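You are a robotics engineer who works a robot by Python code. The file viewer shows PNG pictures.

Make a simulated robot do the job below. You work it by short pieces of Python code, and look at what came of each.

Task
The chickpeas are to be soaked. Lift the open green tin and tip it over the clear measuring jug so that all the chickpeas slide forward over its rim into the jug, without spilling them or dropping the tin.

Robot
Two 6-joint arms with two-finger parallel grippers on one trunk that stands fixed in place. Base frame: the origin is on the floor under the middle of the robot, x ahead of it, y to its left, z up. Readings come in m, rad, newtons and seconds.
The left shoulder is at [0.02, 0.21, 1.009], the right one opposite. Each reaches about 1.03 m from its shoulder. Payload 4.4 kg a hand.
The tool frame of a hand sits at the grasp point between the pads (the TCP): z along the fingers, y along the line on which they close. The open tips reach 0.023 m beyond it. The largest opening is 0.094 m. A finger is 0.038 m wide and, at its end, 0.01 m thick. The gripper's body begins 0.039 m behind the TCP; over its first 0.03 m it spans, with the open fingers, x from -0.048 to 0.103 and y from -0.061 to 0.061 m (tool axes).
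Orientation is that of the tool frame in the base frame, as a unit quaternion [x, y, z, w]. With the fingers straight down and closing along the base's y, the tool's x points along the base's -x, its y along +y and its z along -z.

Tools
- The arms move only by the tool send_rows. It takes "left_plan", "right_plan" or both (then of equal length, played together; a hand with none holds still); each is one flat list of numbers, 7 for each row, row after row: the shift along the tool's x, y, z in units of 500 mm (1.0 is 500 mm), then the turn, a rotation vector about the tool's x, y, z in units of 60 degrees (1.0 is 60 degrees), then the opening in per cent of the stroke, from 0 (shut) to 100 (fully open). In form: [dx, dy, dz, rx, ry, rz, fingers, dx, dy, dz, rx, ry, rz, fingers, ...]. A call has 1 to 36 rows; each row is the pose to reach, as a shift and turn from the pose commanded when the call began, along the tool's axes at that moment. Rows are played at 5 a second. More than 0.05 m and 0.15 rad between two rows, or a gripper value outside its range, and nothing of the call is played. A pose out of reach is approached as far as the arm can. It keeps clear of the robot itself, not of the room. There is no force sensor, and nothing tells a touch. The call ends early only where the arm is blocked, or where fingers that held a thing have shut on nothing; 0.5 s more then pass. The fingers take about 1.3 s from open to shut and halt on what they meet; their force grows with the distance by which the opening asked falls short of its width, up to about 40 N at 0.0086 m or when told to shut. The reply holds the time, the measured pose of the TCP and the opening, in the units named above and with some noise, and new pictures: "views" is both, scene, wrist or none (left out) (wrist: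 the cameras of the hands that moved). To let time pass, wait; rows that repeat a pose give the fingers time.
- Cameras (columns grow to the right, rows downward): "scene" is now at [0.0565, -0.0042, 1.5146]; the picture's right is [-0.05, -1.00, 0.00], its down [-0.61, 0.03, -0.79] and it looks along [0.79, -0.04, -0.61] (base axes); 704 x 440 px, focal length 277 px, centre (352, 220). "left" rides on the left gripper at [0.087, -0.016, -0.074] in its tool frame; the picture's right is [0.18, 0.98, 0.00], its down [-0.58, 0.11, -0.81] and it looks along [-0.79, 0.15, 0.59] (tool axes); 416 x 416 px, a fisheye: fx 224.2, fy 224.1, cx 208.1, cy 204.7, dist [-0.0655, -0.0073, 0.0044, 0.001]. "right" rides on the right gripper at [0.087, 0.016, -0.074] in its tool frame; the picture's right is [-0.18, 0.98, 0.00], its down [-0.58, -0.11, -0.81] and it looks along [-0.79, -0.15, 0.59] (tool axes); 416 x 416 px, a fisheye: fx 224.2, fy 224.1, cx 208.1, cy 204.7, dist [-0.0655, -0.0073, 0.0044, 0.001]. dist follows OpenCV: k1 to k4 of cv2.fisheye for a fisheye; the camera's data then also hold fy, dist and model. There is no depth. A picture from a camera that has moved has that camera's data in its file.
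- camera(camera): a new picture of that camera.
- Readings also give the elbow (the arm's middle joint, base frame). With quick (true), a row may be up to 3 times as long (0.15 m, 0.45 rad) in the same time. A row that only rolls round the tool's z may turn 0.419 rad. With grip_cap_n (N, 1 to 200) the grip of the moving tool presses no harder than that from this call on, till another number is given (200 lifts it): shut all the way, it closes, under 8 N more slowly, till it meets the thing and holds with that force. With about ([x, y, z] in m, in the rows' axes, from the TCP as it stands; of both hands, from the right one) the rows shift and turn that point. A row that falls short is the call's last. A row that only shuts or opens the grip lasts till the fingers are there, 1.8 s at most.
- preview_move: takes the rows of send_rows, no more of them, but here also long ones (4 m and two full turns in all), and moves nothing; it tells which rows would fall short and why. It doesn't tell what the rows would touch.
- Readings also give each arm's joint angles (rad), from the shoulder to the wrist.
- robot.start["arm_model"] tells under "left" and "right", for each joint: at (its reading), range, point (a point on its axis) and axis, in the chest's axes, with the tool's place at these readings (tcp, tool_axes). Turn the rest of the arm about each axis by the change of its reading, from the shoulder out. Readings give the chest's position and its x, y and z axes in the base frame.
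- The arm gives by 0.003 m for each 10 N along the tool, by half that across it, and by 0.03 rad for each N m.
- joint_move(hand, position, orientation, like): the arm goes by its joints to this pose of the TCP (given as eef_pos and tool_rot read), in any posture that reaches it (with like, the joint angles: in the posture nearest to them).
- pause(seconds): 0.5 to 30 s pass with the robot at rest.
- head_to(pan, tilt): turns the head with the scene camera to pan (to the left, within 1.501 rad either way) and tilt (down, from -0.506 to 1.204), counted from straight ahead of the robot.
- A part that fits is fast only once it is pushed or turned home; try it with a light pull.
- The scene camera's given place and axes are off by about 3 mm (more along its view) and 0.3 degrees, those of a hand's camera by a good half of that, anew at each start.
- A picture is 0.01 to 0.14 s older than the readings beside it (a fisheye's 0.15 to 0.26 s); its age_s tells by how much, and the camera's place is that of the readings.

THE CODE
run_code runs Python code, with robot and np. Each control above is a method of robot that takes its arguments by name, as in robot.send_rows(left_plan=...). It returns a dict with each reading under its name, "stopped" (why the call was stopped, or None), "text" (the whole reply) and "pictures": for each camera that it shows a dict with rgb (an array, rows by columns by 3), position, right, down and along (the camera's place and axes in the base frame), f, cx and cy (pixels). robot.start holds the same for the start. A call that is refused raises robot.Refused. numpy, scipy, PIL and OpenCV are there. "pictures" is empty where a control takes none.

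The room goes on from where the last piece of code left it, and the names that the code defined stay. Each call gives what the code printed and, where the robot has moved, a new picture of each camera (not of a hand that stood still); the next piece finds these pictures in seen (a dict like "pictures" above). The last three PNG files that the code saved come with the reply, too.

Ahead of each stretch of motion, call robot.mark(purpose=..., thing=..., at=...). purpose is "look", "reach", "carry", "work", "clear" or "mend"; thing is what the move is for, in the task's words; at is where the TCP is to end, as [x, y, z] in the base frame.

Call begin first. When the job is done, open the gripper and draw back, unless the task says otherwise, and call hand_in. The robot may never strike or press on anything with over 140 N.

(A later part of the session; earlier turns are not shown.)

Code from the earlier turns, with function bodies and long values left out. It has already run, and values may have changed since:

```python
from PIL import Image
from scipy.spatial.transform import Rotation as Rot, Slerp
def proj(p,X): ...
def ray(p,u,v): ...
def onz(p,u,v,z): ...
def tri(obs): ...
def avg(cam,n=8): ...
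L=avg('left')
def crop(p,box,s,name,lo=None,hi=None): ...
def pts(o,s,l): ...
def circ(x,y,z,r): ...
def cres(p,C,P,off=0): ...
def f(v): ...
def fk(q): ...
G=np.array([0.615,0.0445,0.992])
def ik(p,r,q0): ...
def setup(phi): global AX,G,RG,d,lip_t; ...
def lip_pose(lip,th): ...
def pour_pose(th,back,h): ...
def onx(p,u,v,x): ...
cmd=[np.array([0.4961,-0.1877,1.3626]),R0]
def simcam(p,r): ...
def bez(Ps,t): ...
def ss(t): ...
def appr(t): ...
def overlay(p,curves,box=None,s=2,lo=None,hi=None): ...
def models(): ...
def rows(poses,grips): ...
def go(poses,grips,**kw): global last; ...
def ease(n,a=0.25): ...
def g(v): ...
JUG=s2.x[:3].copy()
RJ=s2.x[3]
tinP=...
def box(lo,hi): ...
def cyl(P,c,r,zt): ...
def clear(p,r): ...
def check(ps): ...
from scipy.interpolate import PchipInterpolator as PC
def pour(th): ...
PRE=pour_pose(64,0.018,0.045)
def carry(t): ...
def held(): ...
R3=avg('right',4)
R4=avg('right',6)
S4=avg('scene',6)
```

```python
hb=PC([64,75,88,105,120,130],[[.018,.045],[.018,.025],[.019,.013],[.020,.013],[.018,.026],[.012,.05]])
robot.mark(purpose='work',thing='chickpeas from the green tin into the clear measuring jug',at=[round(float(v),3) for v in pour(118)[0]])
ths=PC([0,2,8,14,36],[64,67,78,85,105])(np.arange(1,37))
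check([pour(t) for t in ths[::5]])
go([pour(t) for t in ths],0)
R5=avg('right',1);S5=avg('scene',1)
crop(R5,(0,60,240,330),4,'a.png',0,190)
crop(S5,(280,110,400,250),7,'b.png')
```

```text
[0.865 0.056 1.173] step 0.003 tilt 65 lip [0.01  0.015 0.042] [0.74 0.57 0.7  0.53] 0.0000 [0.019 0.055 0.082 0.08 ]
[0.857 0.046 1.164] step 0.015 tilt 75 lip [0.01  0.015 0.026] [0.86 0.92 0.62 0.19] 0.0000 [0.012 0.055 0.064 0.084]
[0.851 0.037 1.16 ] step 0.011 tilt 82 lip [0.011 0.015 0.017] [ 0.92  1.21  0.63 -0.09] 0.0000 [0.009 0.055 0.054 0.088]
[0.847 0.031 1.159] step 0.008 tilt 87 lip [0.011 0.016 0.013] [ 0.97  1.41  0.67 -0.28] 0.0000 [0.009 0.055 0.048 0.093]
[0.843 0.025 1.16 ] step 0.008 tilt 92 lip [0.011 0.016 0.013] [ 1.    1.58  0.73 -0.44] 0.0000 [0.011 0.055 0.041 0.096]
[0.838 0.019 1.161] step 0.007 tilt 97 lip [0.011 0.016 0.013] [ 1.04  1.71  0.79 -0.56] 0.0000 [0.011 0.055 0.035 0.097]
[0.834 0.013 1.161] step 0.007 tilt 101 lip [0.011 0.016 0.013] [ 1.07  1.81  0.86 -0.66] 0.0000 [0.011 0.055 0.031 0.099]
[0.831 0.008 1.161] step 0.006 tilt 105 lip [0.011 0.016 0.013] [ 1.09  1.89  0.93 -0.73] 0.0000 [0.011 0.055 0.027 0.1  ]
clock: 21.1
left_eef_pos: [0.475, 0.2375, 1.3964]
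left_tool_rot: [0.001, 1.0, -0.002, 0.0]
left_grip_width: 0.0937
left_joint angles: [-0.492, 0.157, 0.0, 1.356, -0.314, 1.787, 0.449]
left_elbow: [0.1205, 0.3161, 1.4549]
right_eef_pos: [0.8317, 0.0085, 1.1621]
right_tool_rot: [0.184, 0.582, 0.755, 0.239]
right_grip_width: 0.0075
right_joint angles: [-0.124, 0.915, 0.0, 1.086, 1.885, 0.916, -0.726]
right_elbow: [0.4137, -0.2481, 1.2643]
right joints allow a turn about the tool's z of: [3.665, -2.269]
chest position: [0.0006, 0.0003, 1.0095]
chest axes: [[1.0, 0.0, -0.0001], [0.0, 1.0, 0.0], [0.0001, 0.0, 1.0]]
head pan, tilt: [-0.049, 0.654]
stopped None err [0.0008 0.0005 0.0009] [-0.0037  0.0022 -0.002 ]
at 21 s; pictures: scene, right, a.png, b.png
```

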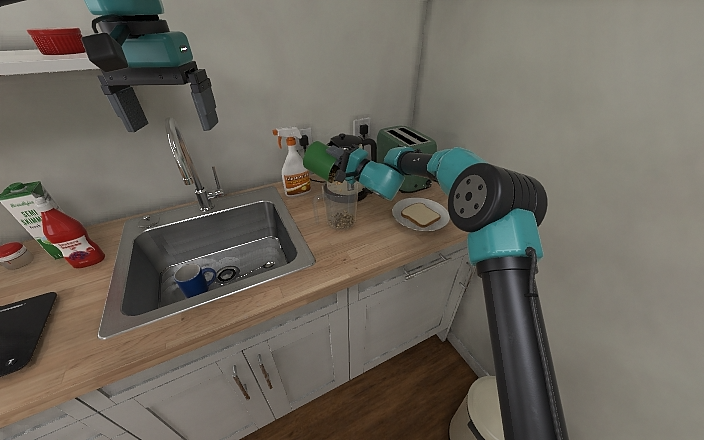

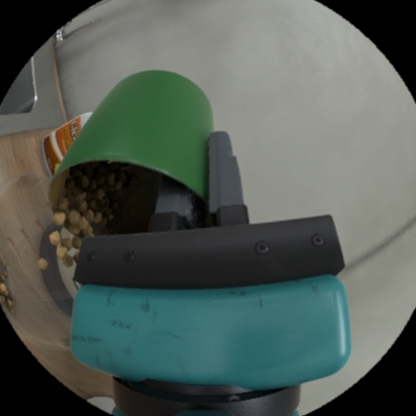

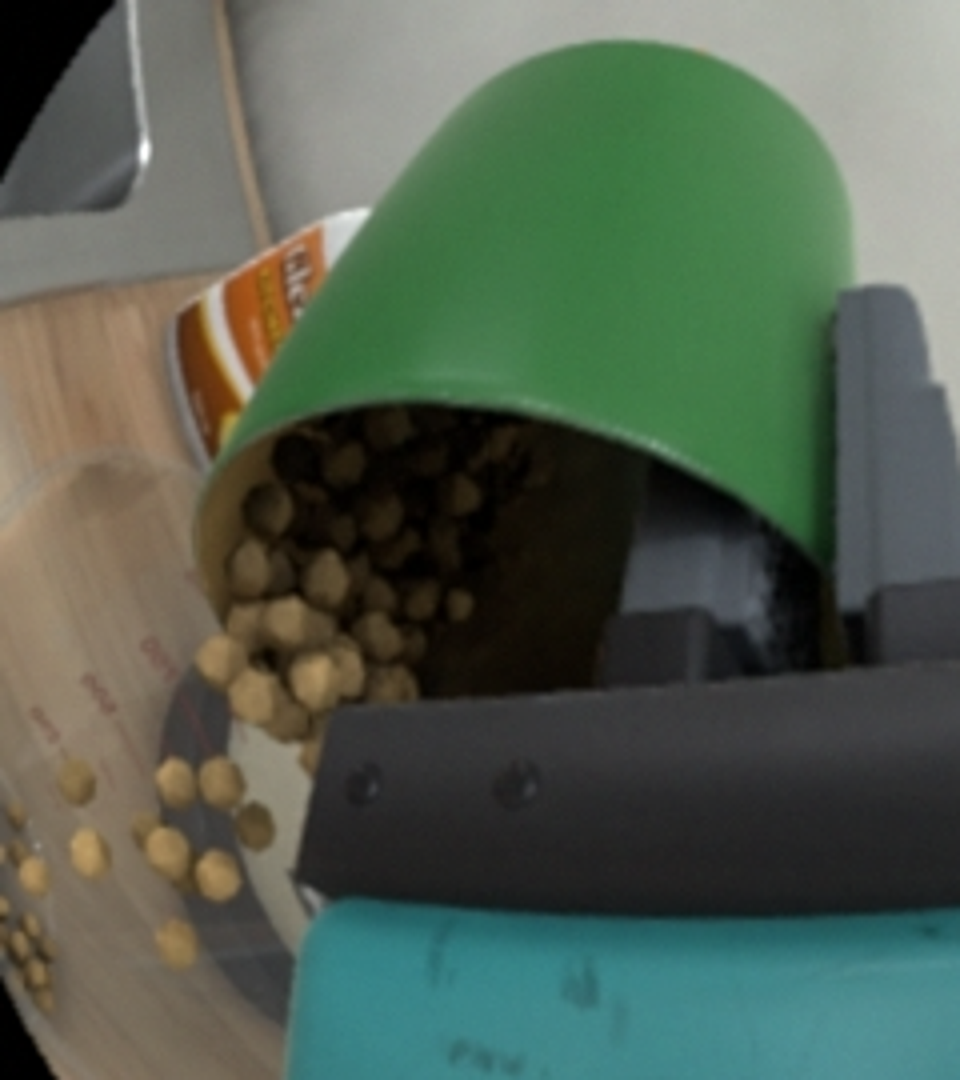

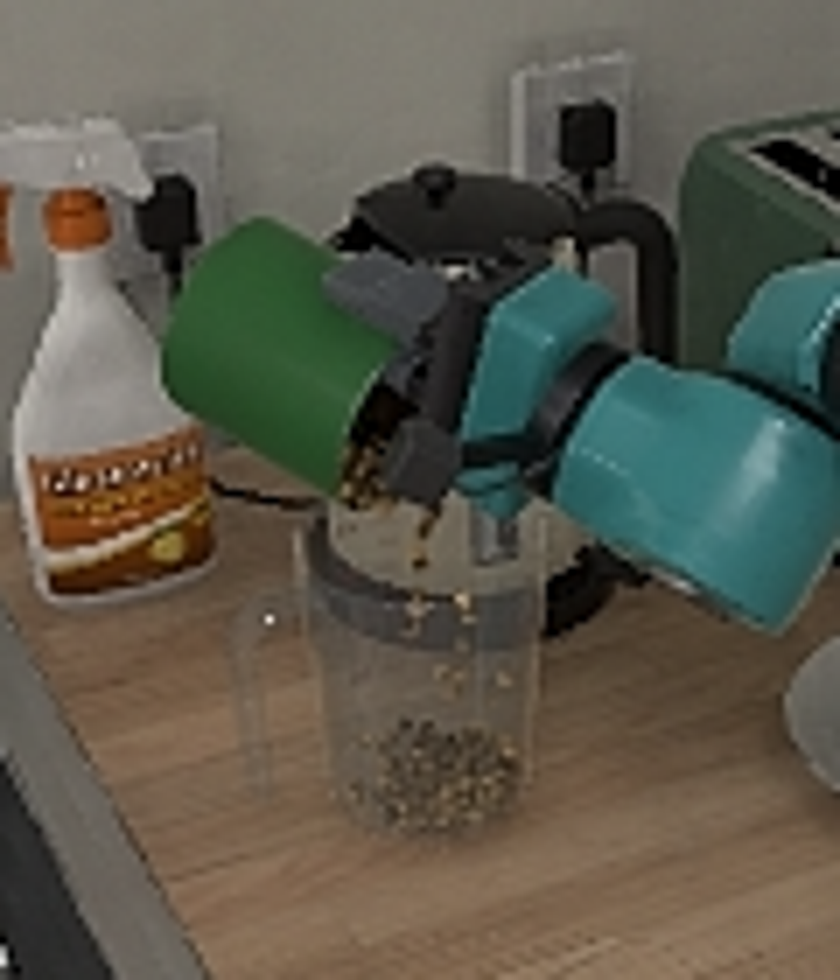

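```python
crop(avg('right',1),(0,60,240,330),3,'c.png',0,150)
hb=PC([88,105,115,123,130],[[.019,.013],[.020,.013],[.020,.019],[.018,.031],[.014,.047]])
ths=PC([0,10,20,22],[105,112,122,123])(np.arange(1,23))
go([pour(t) for t in ths],0)
R6=avg('right',4);S6=avg('scene',4)
crop(R6,(0,60,240,330),4,'a.png',0,130)
crop(S6,(280,110,400,250),7,'b.png')
```

```text
clock: 29.0
left_eef_pos: [0.4749, 0.2376, 1.3964]
left_tool_rot: [0.001, 1.0, -0.002, 0.0]
left_grip_width: 0.0937
left_joint angles: [-0.492, 0.157, 0.0, 1.356, -0.314, 1.787, 0.45]
left_elbow: [0.1205, 0.3161, 1.4549]
right_eef_pos: [0.8145, -0.0177, 1.1749]
right_tool_rot: [0.143, 0.456, 0.838, 0.264]
right_grip_width: 0.0075
right_joint angles: [-0.073, 0.944, 0.0, 1.15, 2.14, 1.236, -0.918]
right_elbow: [0.4223, -0.2659, 1.2447]
right joints allow a turn about the tool's z of: [3.84, -2.094]
chest position: [0.0005, 0.0003, 1.0095]
chest axes: [[1.0, 0.0, -0.0001], [0.0, 1.0, 0.0], [0.0001, 0.0, 1.0]]
head pan, tilt: [-0.049, 0.654]
stopped None err [ 0.0011 -0.0008  0.0022] [-0.0019 -0.      0.0011]
at 29 s; pictures: scene, right, c.png, a.png, b.png
```

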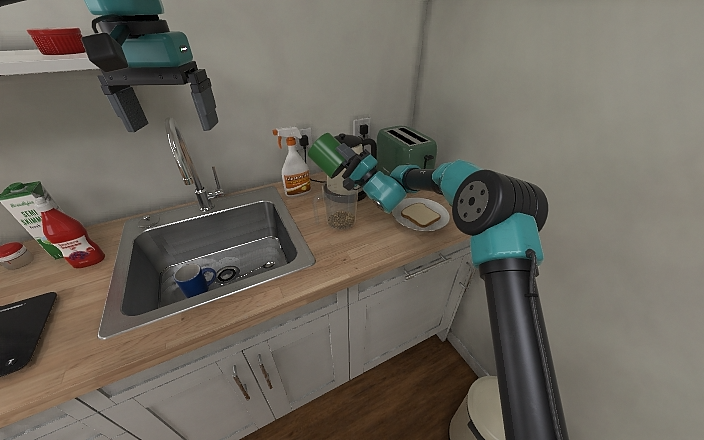

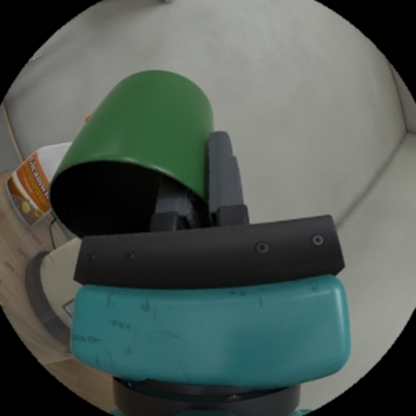

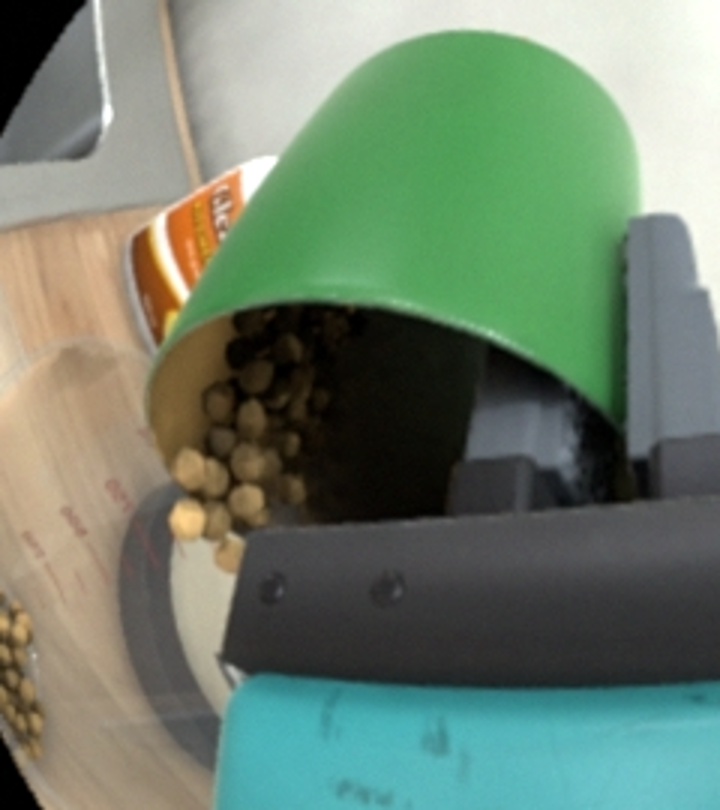

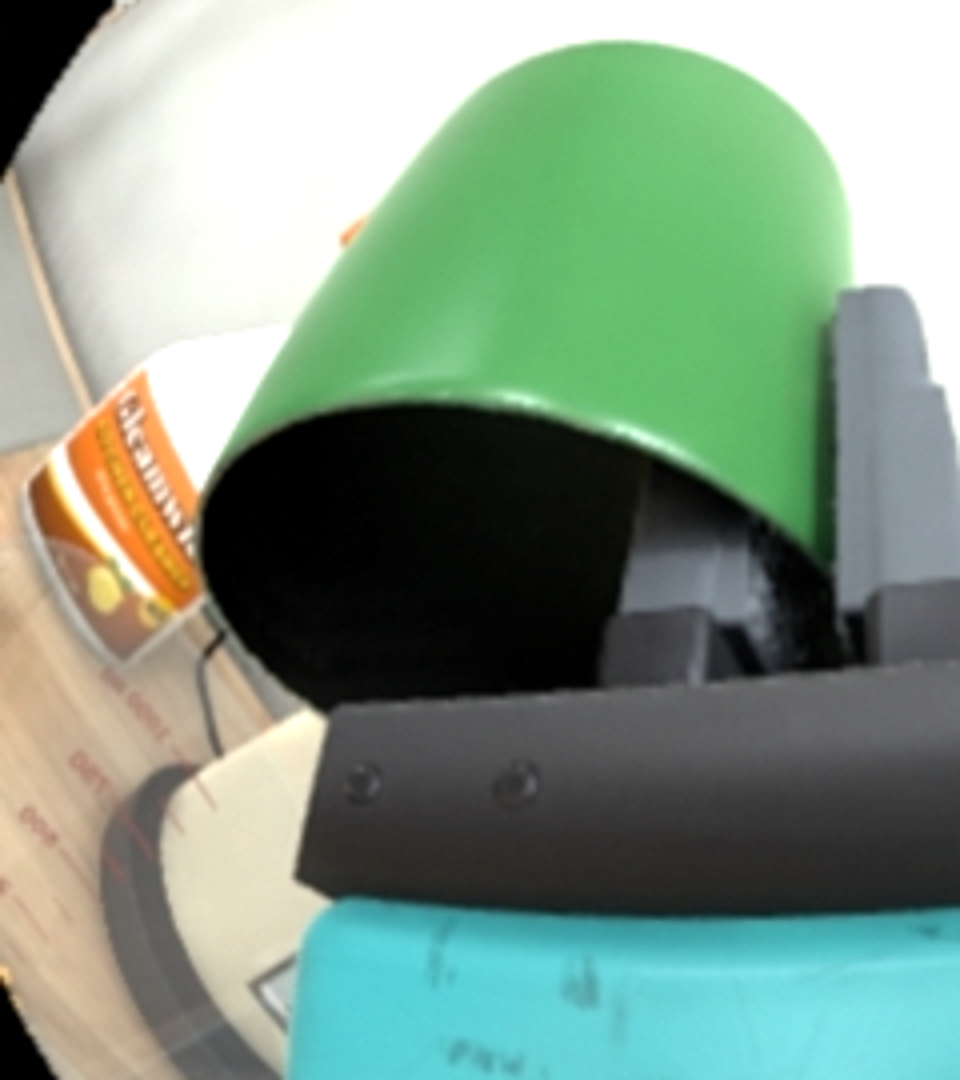

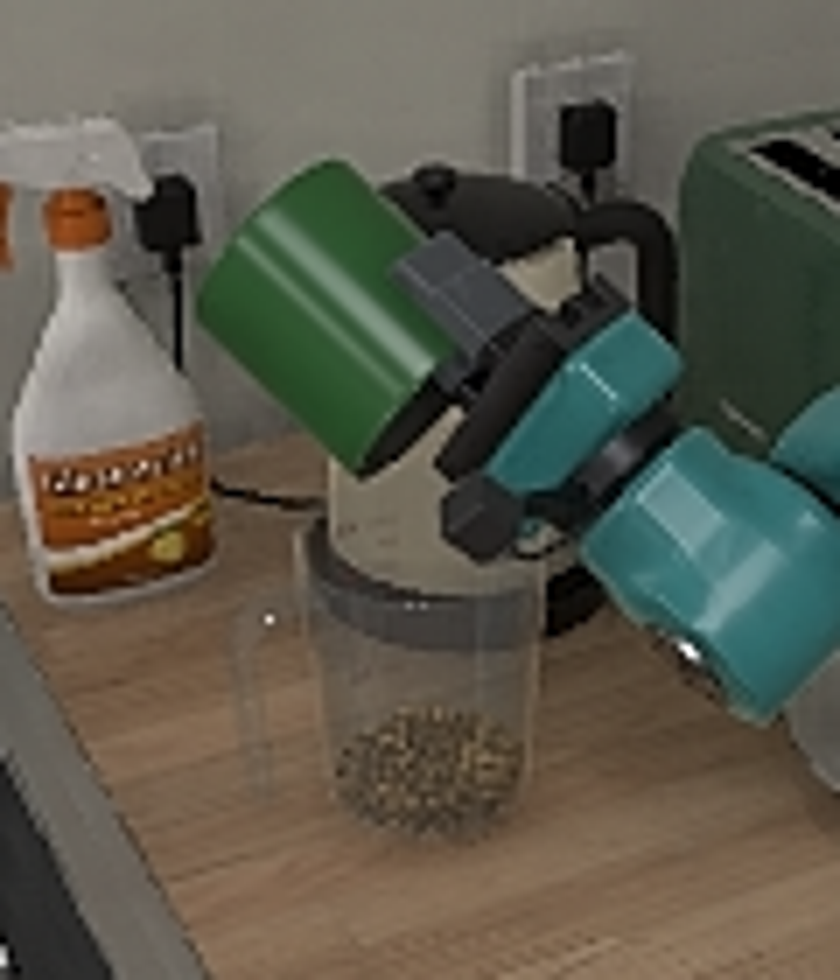

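```python
a_=np.mean([robot.camera(camera='right')['pictures']['right']['rgb'].astype(float) for i in range(24)],0)
crop((255*np.clip(a_/30,0,1)**0.7).astype(np.uint8),(35,140,225,260),6,'a.png')
lipA=pour(123);
def back(t):
    # one flowing arc: turn back while rising, then over and down to the tin's place
    p=bez([lipA[0],[0.875,0.075,1.215],[0.76,0.06,1.27],[G[0]-0.02,G[1],1.27],G+[0,0,.15],G+[0,0,-0.0005]],t)
    u=np.clip(t/0.72,0,1)
    return p,Rot.from_rotvec(AX*np.radians(123)*(1-u)**1.5)*RG
n=36;tt=(np.arange(n)+.5)/n;v=np.minimum(1,np.minimum(tt/0.12,(1-tt)/0.3));tb=np.cumsum(v)/v.sum()
BK=[back(t) for t in tb];check(BK)
print(robot.preview_move(right_plan=rows(BK,0))['text'])
```

```text
[ 0.815 -0.015  1.174] step 0.002 tilt 122 lip [0.011 0.015 0.031] [ 1.16  2.13  1.22 -0.91] 0.0000 [0.029 0.058 0.021 0.106]
[ 0.818 -0.01   1.176] step 0.007 tilt 119 lip [0.011 0.017 0.032] [ 1.14  2.09  1.16 -0.88] 0.0000 [0.03  0.057 0.022 0.104]
[ 8.220e-01 -1.000e-03  1.181e+00] step 0.010 tilt 114 lip [0.011 0.018 0.034] [ 1.12  2.02  1.06 -0.83] 0.0000 [0.033 0.057 0.028 0.103]
[0.826 0.009 1.187] step 0.013 tilt 107 lip [0.009 0.019 0.039] [ 1.09  1.91  0.93 -0.72] 0.0000 [0.037 0.059 0.041 0.103]
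[0.828 0.019 1.195] step 0.013 tilt 98 lip [0.002 0.019 0.046] [ 1.06  1.72  0.79 -0.55] 0.0000 [0.044 0.063 0.063 0.107]
[0.827 0.028 1.202] step 0.012 tilt 90 lip [-0.007  0.016  0.055] [ 1.03  1.47  0.68 -0.32] 0.0000 [0.053 0.07  0.086 0.113]
[0.822 0.035 1.209] step 0.011 tilt 82 lip [-0.018  0.013  0.066] [ 1.    1.19  0.61 -0.05] 0.0000 [0.056 0.077 0.103 0.121]
[0.815 0.04  1.216] step 0.011 tilt 74 lip [-0.032  0.009  0.077] [1.   0.89 0.59 0.23] 0.0000 [0.055 0.086 0.116 0.132]
[0.807 0.044 1.222] step 0.011 tilt 67 lip [-0.047  0.004  0.089] [1.   0.63 0.62 0.48] 0.0000 [0.052 0.096 0.129 0.146]
[0.796 0.047 1.227] step 0.012 tilt 60 lip [-0.062 -0.     0.102] [1.   0.41 0.68 0.68] 0.0000 [0.051 0.107 0.142 0.161]
[0.784 0.049 1.231] step 0.013 tilt 53 lip [-0.079 -0.005  0.114] [0.99 0.25 0.76 0.83] 0.0000 [0.053 0.12  0.154 0.176]
[0.772 0.05  1.234] step 0.013 tilt 46 lip [-0.095 -0.009  0.125] [0.98 0.13 0.86 0.94] 0.0000 [0.056 0.135 0.164 0.191]
[0.759 0.05  1.235] step 0.013 tilt 40 lip [-0.111 -0.013  0.135] [0.97 0.03 0.96 1.02] 0.0000 [0.06  0.15  0.174 0.204]
[0.745 0.05  1.235] step 0.013 tilt 34 lip [-0.127 -0.017  0.144] [ 0.97 -0.04  1.05  1.08] 0.0000 [0.067 0.165 0.182 0.215]
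[0.732 0.05  1.234] step 0.014 tilt 28 lip [-0.143 -0.02   0.152] [ 0.96 -0.1   1.14  1.12] 0.0000 [0.073 0.181 0.19  0.224]
[0.718 0.049 1.231] step 0.014 tilt 23 lip [-0.157 -0.023  0.157] [ 0.97 -0.14  1.22  1.16] 0.0000 [0.08  0.197 0.196 0.23 ]
[0.706 0.047 1.226] step 0.013 tilt 18 lip [-0.17  -0.025  0.161] [ 0.98 -0.18  1.29  1.19] 0.0000 [0.084 0.212 0.2   0.234]
[0.694 0.046 1.22 ] step 0.014 tilt 13 lip [-0.182 -0.027  0.161] [ 1.   -0.21  1.34  1.21] 0.0000 [0.087 0.226 0.202 0.238]
[0.683 0.045 1.212] step 0.014 tilt 9 lip [-0.193 -0.029  0.16 ] [ 1.03 -0.24  1.38  1.23] 0.0000 [0.088 0.24  0.2   0.24 ]
[0.673 0.043 1.202] step 0.014 tilt 6 lip [-0.203 -0.03   0.155] [ 1.07 -0.26  1.41  1.25] 0.0000 [0.089 0.252 0.193 0.243]
[0.665 0.042 1.19 ] step 0.015 tilt 3 lip [-0.211 -0.031  0.148] [ 1.11 -0.27  1.42  1.26] 0.0000 [0.09  0.262 0.183 0.245]
[0.658 0.041 1.176] step 0.016 tilt 1 lip [-0.218 -0.031  0.138] [ 1.15 -0.29  1.42  1.28] 0.0000 [0.091 0.271 0.17  0.247]
[0.652 0.039 1.16 ] step 0.017 tilt 0 lip [-0.224 -0.032  0.123] [ 1.21 -0.29  1.38  1.29] 0.0000 [0.092 0.277 0.157 0.249]
[0.647 0.038 1.143] step 0.018 tilt 0 lip [-0.228 -0.033  0.106] [ 1.27 -0.3   1.33  1.3 ] 0.0000 [0.094 0.281 0.143 0.245]
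[0.644 0.038 1.124] step 0.019 tilt 0 lip [-0.232 -0.034  0.087] [ 1.33 -0.3   1.28  1.32] 0.0000 [0.097 0.285 0.126 0.241]
[0.642 0.037 1.104] step 0.020 tilt 0 lip [-0.234 -0.035  0.067] [ 1.37 -0.31  1.23  1.32] 0.0000 [0.099 0.287 0.108 0.236]
[0.641 0.037 1.084] step 0.019 tilt 0 lip [-0.235 -0.035  0.047] [ 1.41 -0.32  1.18  1.33] 0.0000 [0.1   0.288 0.092 0.233]
[0.64  0.037 1.066] step 0.018 tilt 0 lip [-0.235 -0.035  0.029] [ 1.44 -0.32  1.14  1.34] 0.0000 [0.101 0.288 0.077 0.231]
[0.64  0.036 1.049] step 0.017 tilt 0 lip [-0.235 -0.035  0.012] [ 1.47 -0.33  1.1   1.35] 0.0000 [0.101 0.288 0.065 0.229]
[0.64  0.036 1.034] step 0.015 tilt 0 lip [-0.235 -0.035 -0.003] [ 1.49 -0.34  1.07  1.35] 0.0000 [0.101 0.288 0.056 0.229]
[0.64  0.036 1.021] step 0.013 tilt 0 lip [-0.235 -0.035 -0.016] [ 1.5  -0.35  1.05  1.36] 0.0000 [0.1   0.288 0.051 0.229]
[0.641 0.036 1.011] step 0.011 tilt 0 lip [-0.235 -0.035 -0.027] [ 1.52 -0.35  1.02  1.36] 0.0000 [0.1   0.288 0.049 0.229]
[0.641 0.036 1.002] step 0.008 tilt 0 lip [-0.235 -0.035 -0.035] [ 1.52 -0.36  1.01  1.37] 0.0000 [0.1   0.288 0.048 0.229]
[0.641 0.036 0.996] step 0.006 tilt 0 lip [-0.235 -0.035 -0.041] [ 1.53 -0.36  0.99  1.37] 0.0000 [0.1   0.288 0.048 0.229]
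[0.641 0.036 0.992] step 0.004 tilt 0 lip [-0.235 -0.035 -0.045] [ 1.54 -0.36  0.99  1.37] 0.0000 [0.1   0.288 0.048 0.229]
[0.641 0.036 0.991] step 0.001 tilt 0 lip [-0.235 -0.035 -0.046] [ 1.54 -0.36  0.99  1.37] 0.0000 [0.1   0.288 0.048 0.229]
every row is in reach
at 29 s; pictures: scene, a.png
```

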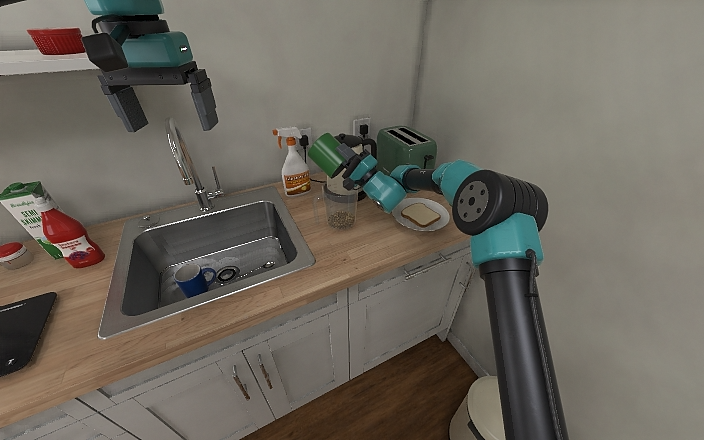

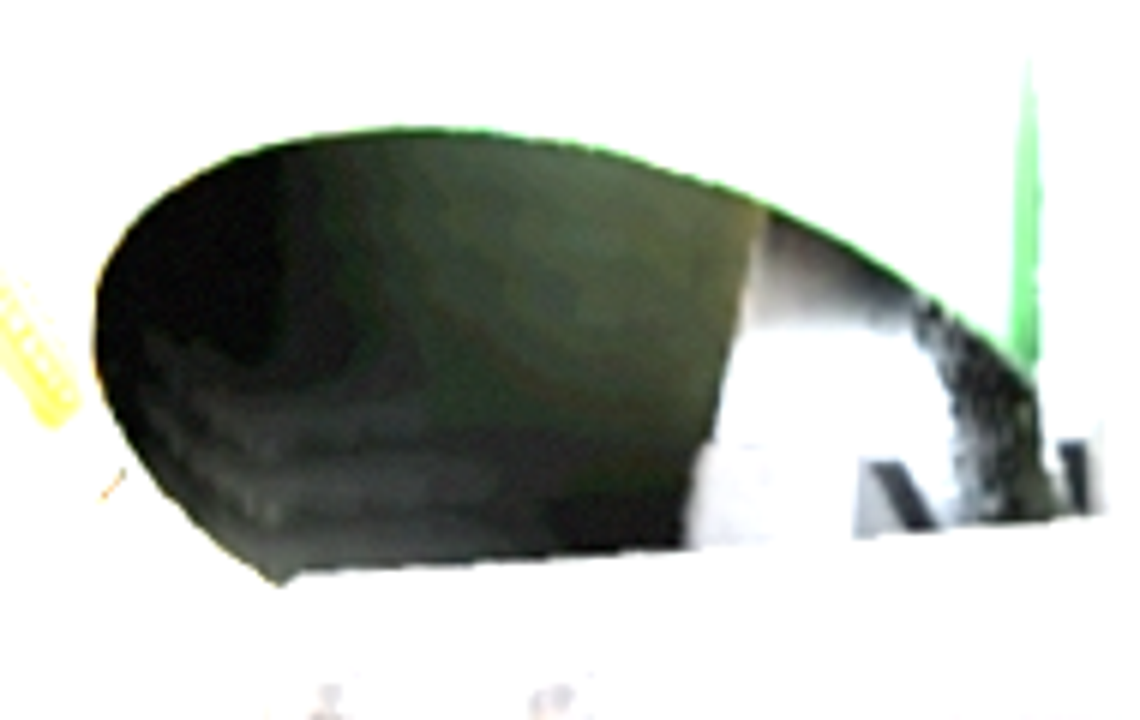

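```python
robot.mark(purpose='carry',thing='emptied green tin',at=[round(float(v),3) for v in BK[-1][0]])
go(BK,0)
R7=avg('right',4);S7=avg('scene',4);L7=avg('left',6)
overlay(R7,held(),None,2).save('a.png')
crop(S7,(280,170,400,290),7,'b.png')
crop(L7,(60,40,170,150),8,'c.png',0,170)
```

```text
clock: 36.4
left_eef_pos: [0.4749, 0.2375, 1.3964]
left_tool_rot: [0.001, 1.0, -0.002, 0.0]
left_grip_width: 0.0937
left_joint angles: [-0.492, 0.157, 0.0, 1.356, -0.314, 1.787, 0.45]
left_elbow: [0.1205, 0.3161, 1.4549]
right_eef_pos: [0.6417, 0.0383, 0.9934]
right_tool_rot: [0.3, 0.954, 0.0, 0.002]
right_grip_width: 0.0075
right_joint angles: [-0.531, 0.834, 0.0, 1.532, -0.365, 0.986, 1.374]
right_elbow: [0.3459, -0.1271, 1.34]
right joints allow a turn about the tool's z of: [1.571, -4.363]
chest position: [0.0005, 0.0003, 1.0095]
chest axes: [[1.0, 0.0, 0.0], [0.0, 1.0, 0.0], [0.0, 0.0, 1.0]]
head pan, tilt: [-0.049, 0.654]
stopped None err [0.0011 0.0019 0.0023] [-0.0012 -0.0038  0.0015]
at 36 s; pictures: scene, right, a.png, b.png, c.png
```

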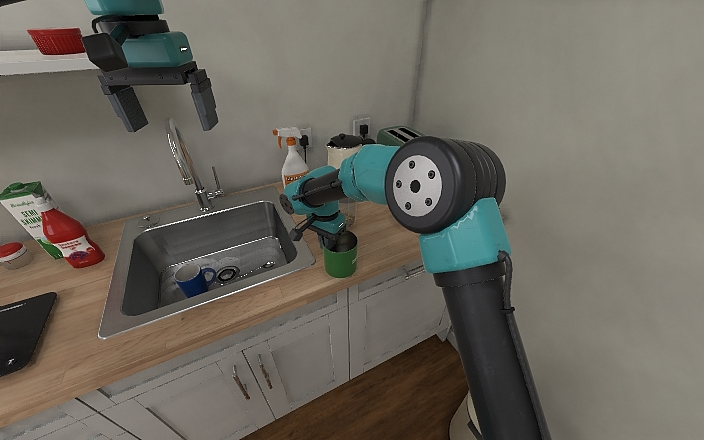

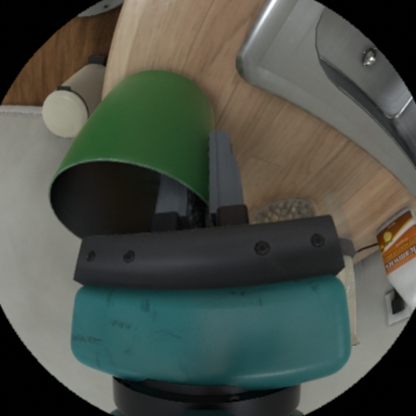

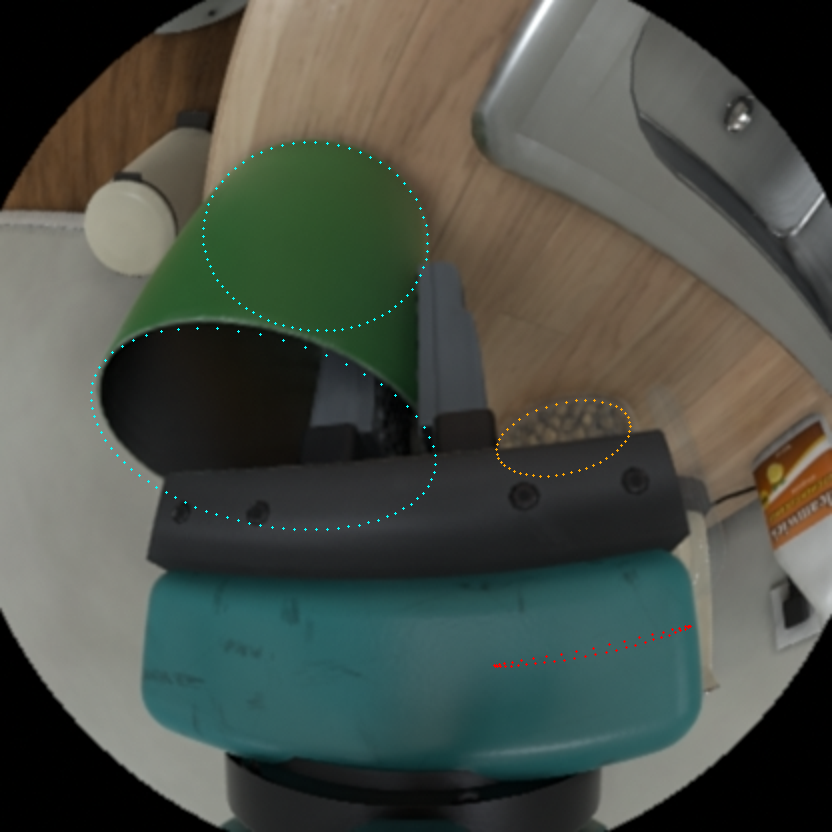

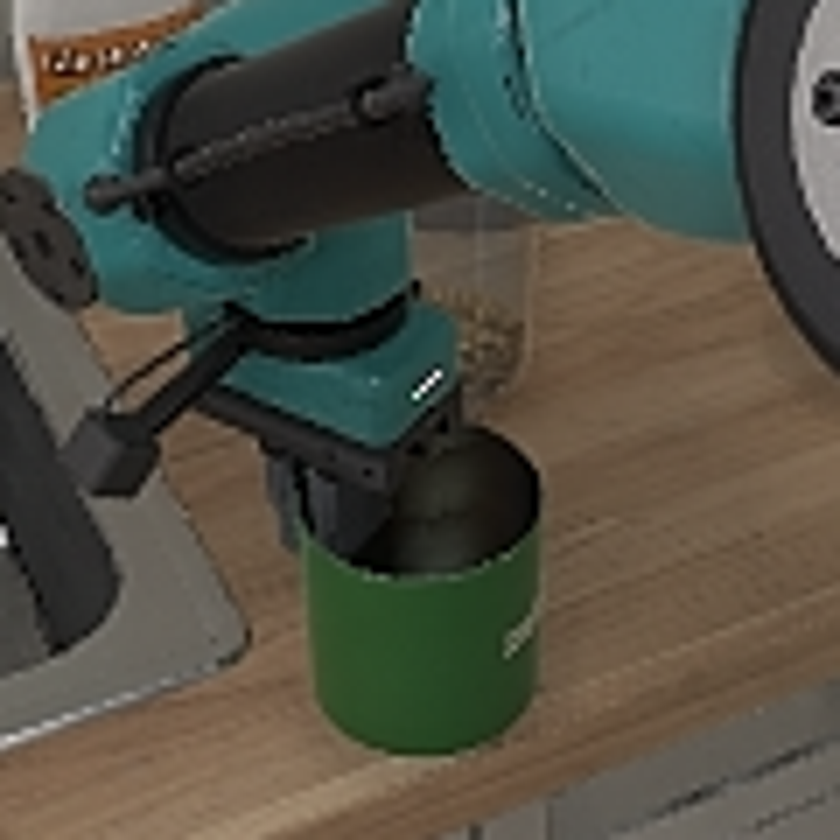

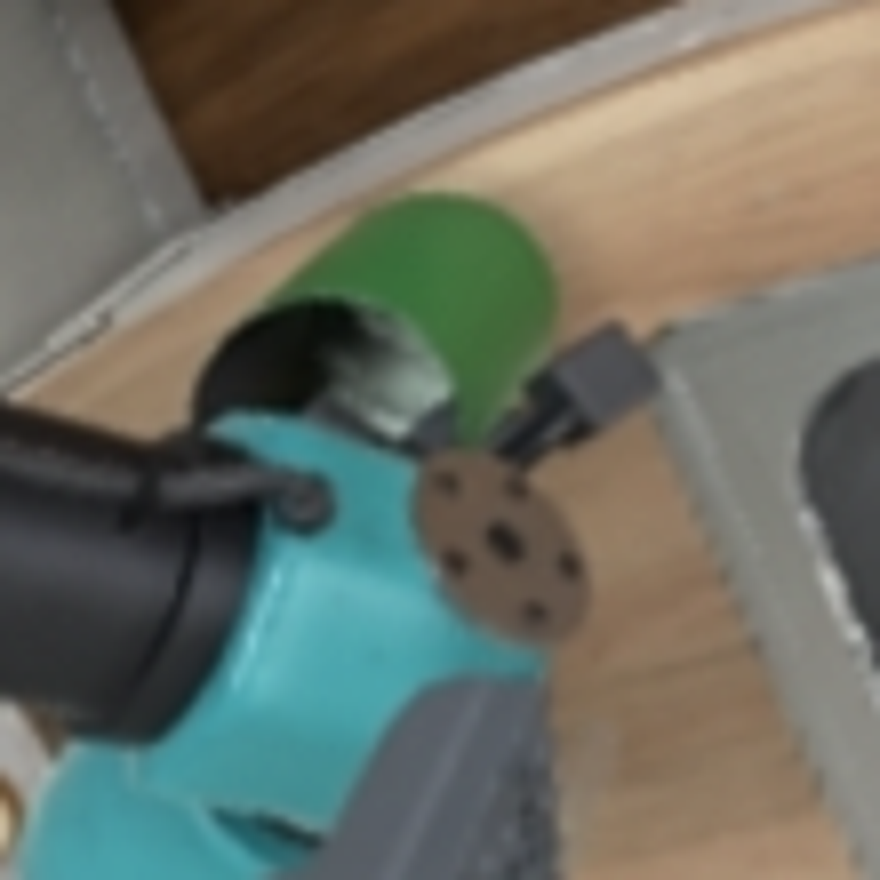

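```python
E=np.array([0.635,-0.04,1.27]);p0=cmd[0].copy()
robot.mark(purpose='clear',thing='emptied green tin',at=[float(v) for v in E])
ps=[(bez([p0,p0+[0,0,.18],E],t),RG) for t in ease(12,0.3)]
gr=[38+62*ss((p[2]-1.05)/0.18) for p,r in ps]
go([(p0,RG)]+ps,[38]+gr)
R8=avg('right',8);S8=avg('scene',8);L8=avg('left',8)
crop(R8,(140,0,340,230),5,'a.png',0,190)
crop(S8,(90,110,520,330),3,'b.png')
W=Image.new('RGB',(1248,1380));W.paste(overlay(L,[],(0,0,416,230),3,0,190),(0,0));W.paste(overlay(L8,[],(0,0,416,230),3,0,190),(0,690));W.save('c.png')
```

```text
clock: 39.8
left_eef_pos: [0.4748, 0.2375, 1.3964]
left_tool_rot: [0.001, 1.0, -0.002, 0.0]
left_grip_width: 0.0937
left_joint angles: [-0.492, 0.157, 0.0, 1.356, -0.314, 1.787, 0.449]
left_elbow: [0.1205, 0.3161, 1.4549]
right_eef_pos: [0.6352, -0.0406, 1.2707]
right_tool_rot: [0.301, 0.954, 0.003, 0.001]
right_grip_width: 0.0922
right_joint angles: [-0.564, 0.632, 0.0, 1.1, -0.293, 1.597, 1.192]
right_elbow: [0.284, -0.1733, 1.3963]
right joints allow a turn about the tool's z of: [1.745, -4.189]
chest position: [0.0005, 0.0003, 1.0095]
chest axes: [[1.0, 0.0, 0.0], [0.0, 1.0, 0.0], [0.0, 0.0, 1.0]]
head pan, tilt: [-0.049, 0.654]
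stopped None err [ 0.0002 -0.0006  0.0007] [ 0.0051 -0.0037 -0.0004]
at 40 s; pictures: scene, right, a.png, b.png, c.png
```

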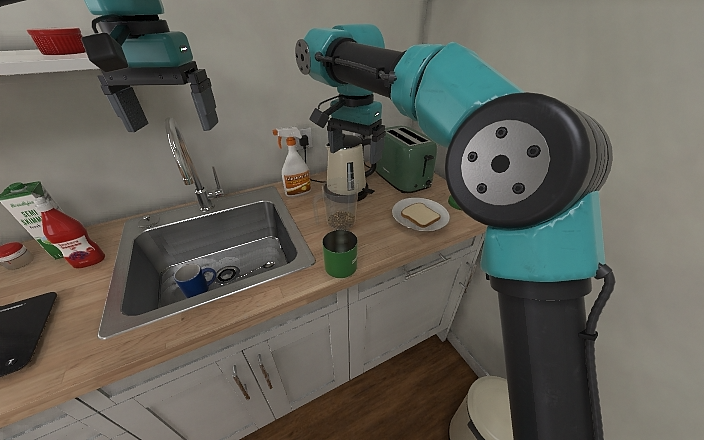

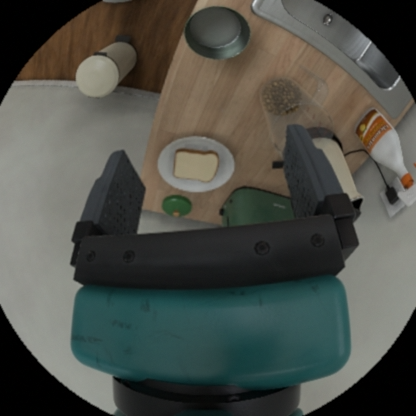

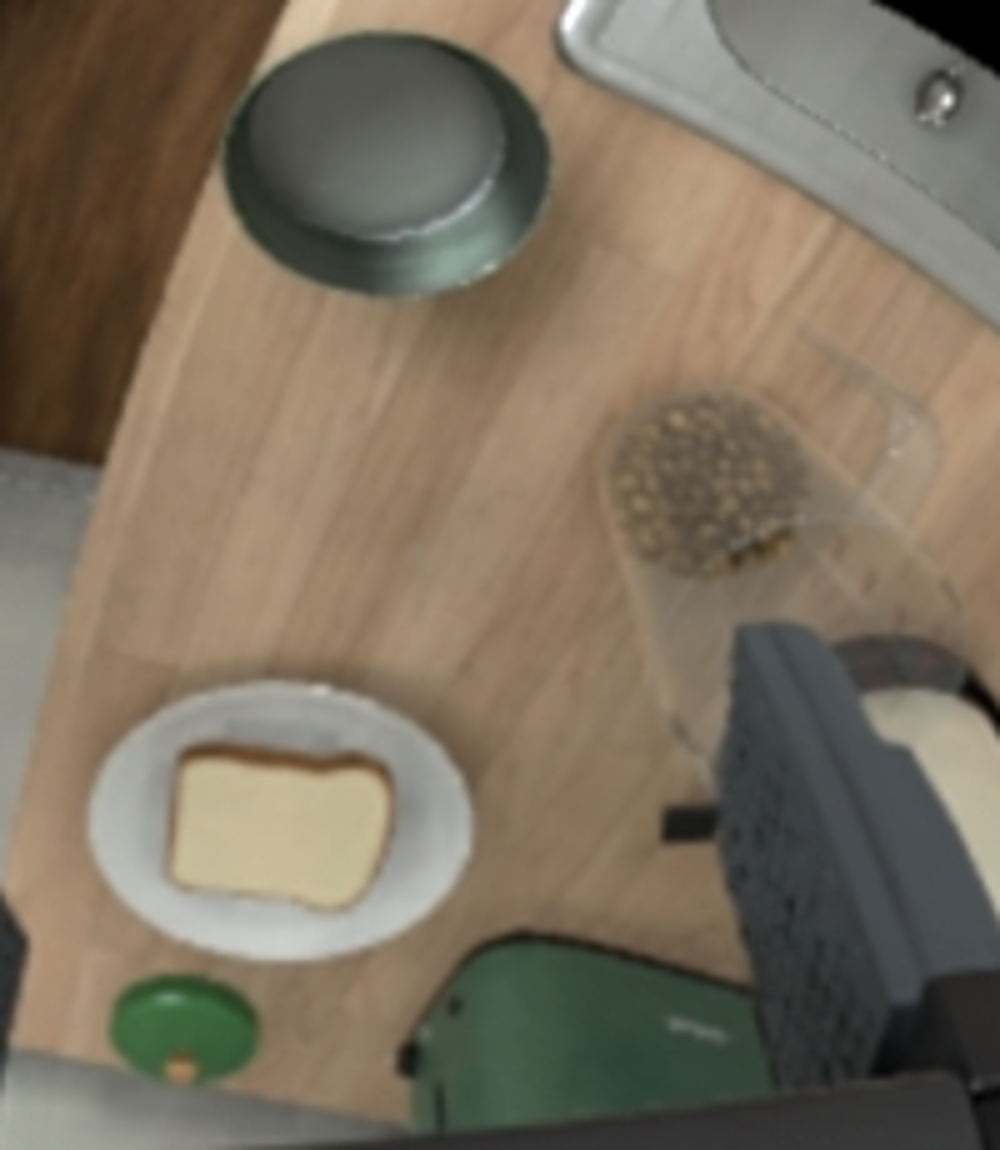

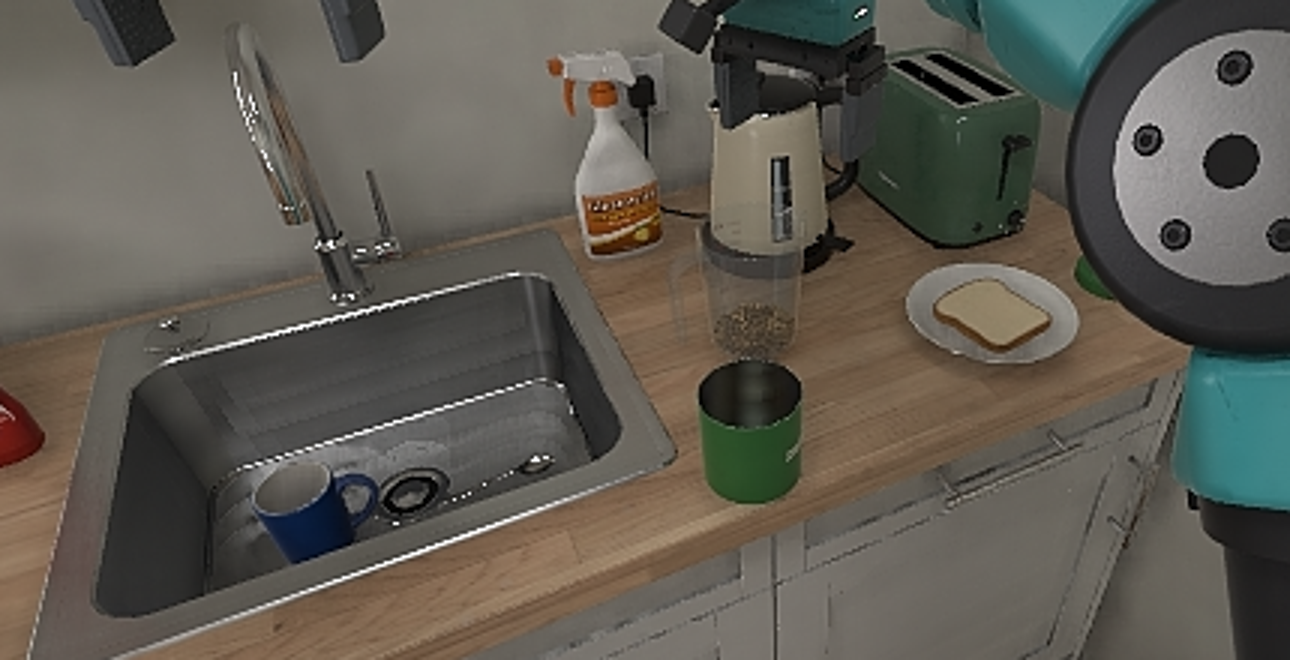

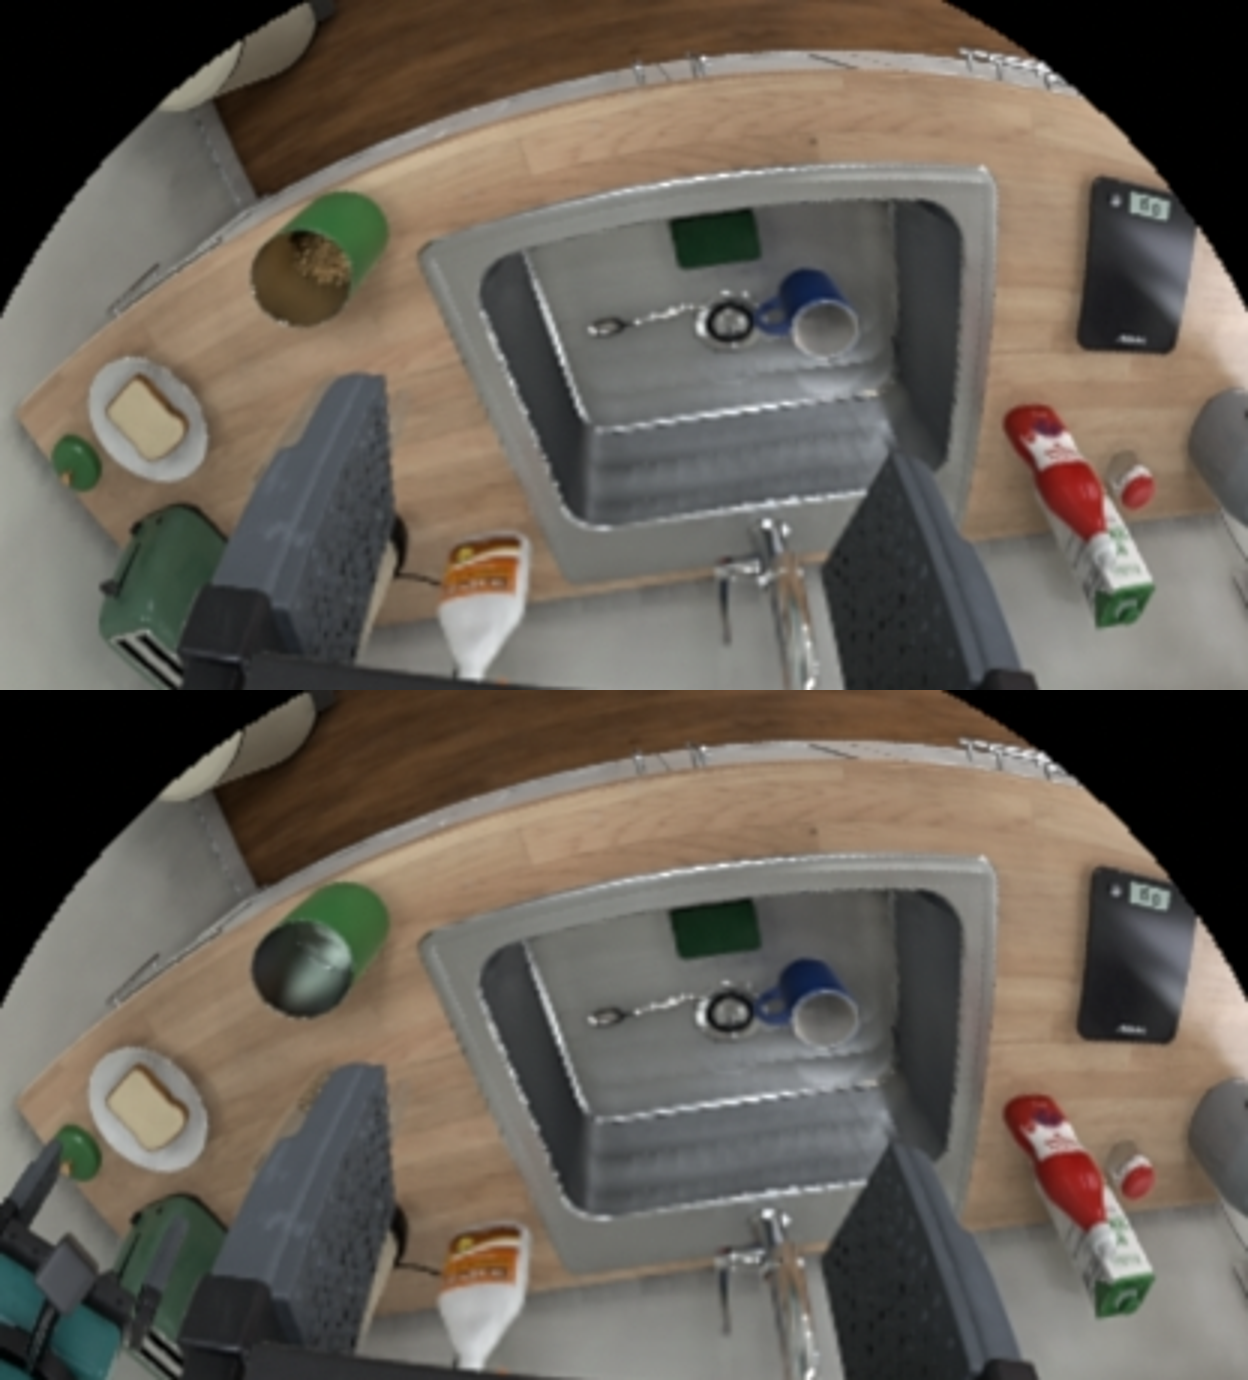

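Request:
hand_in()

```text
Handed in.
```

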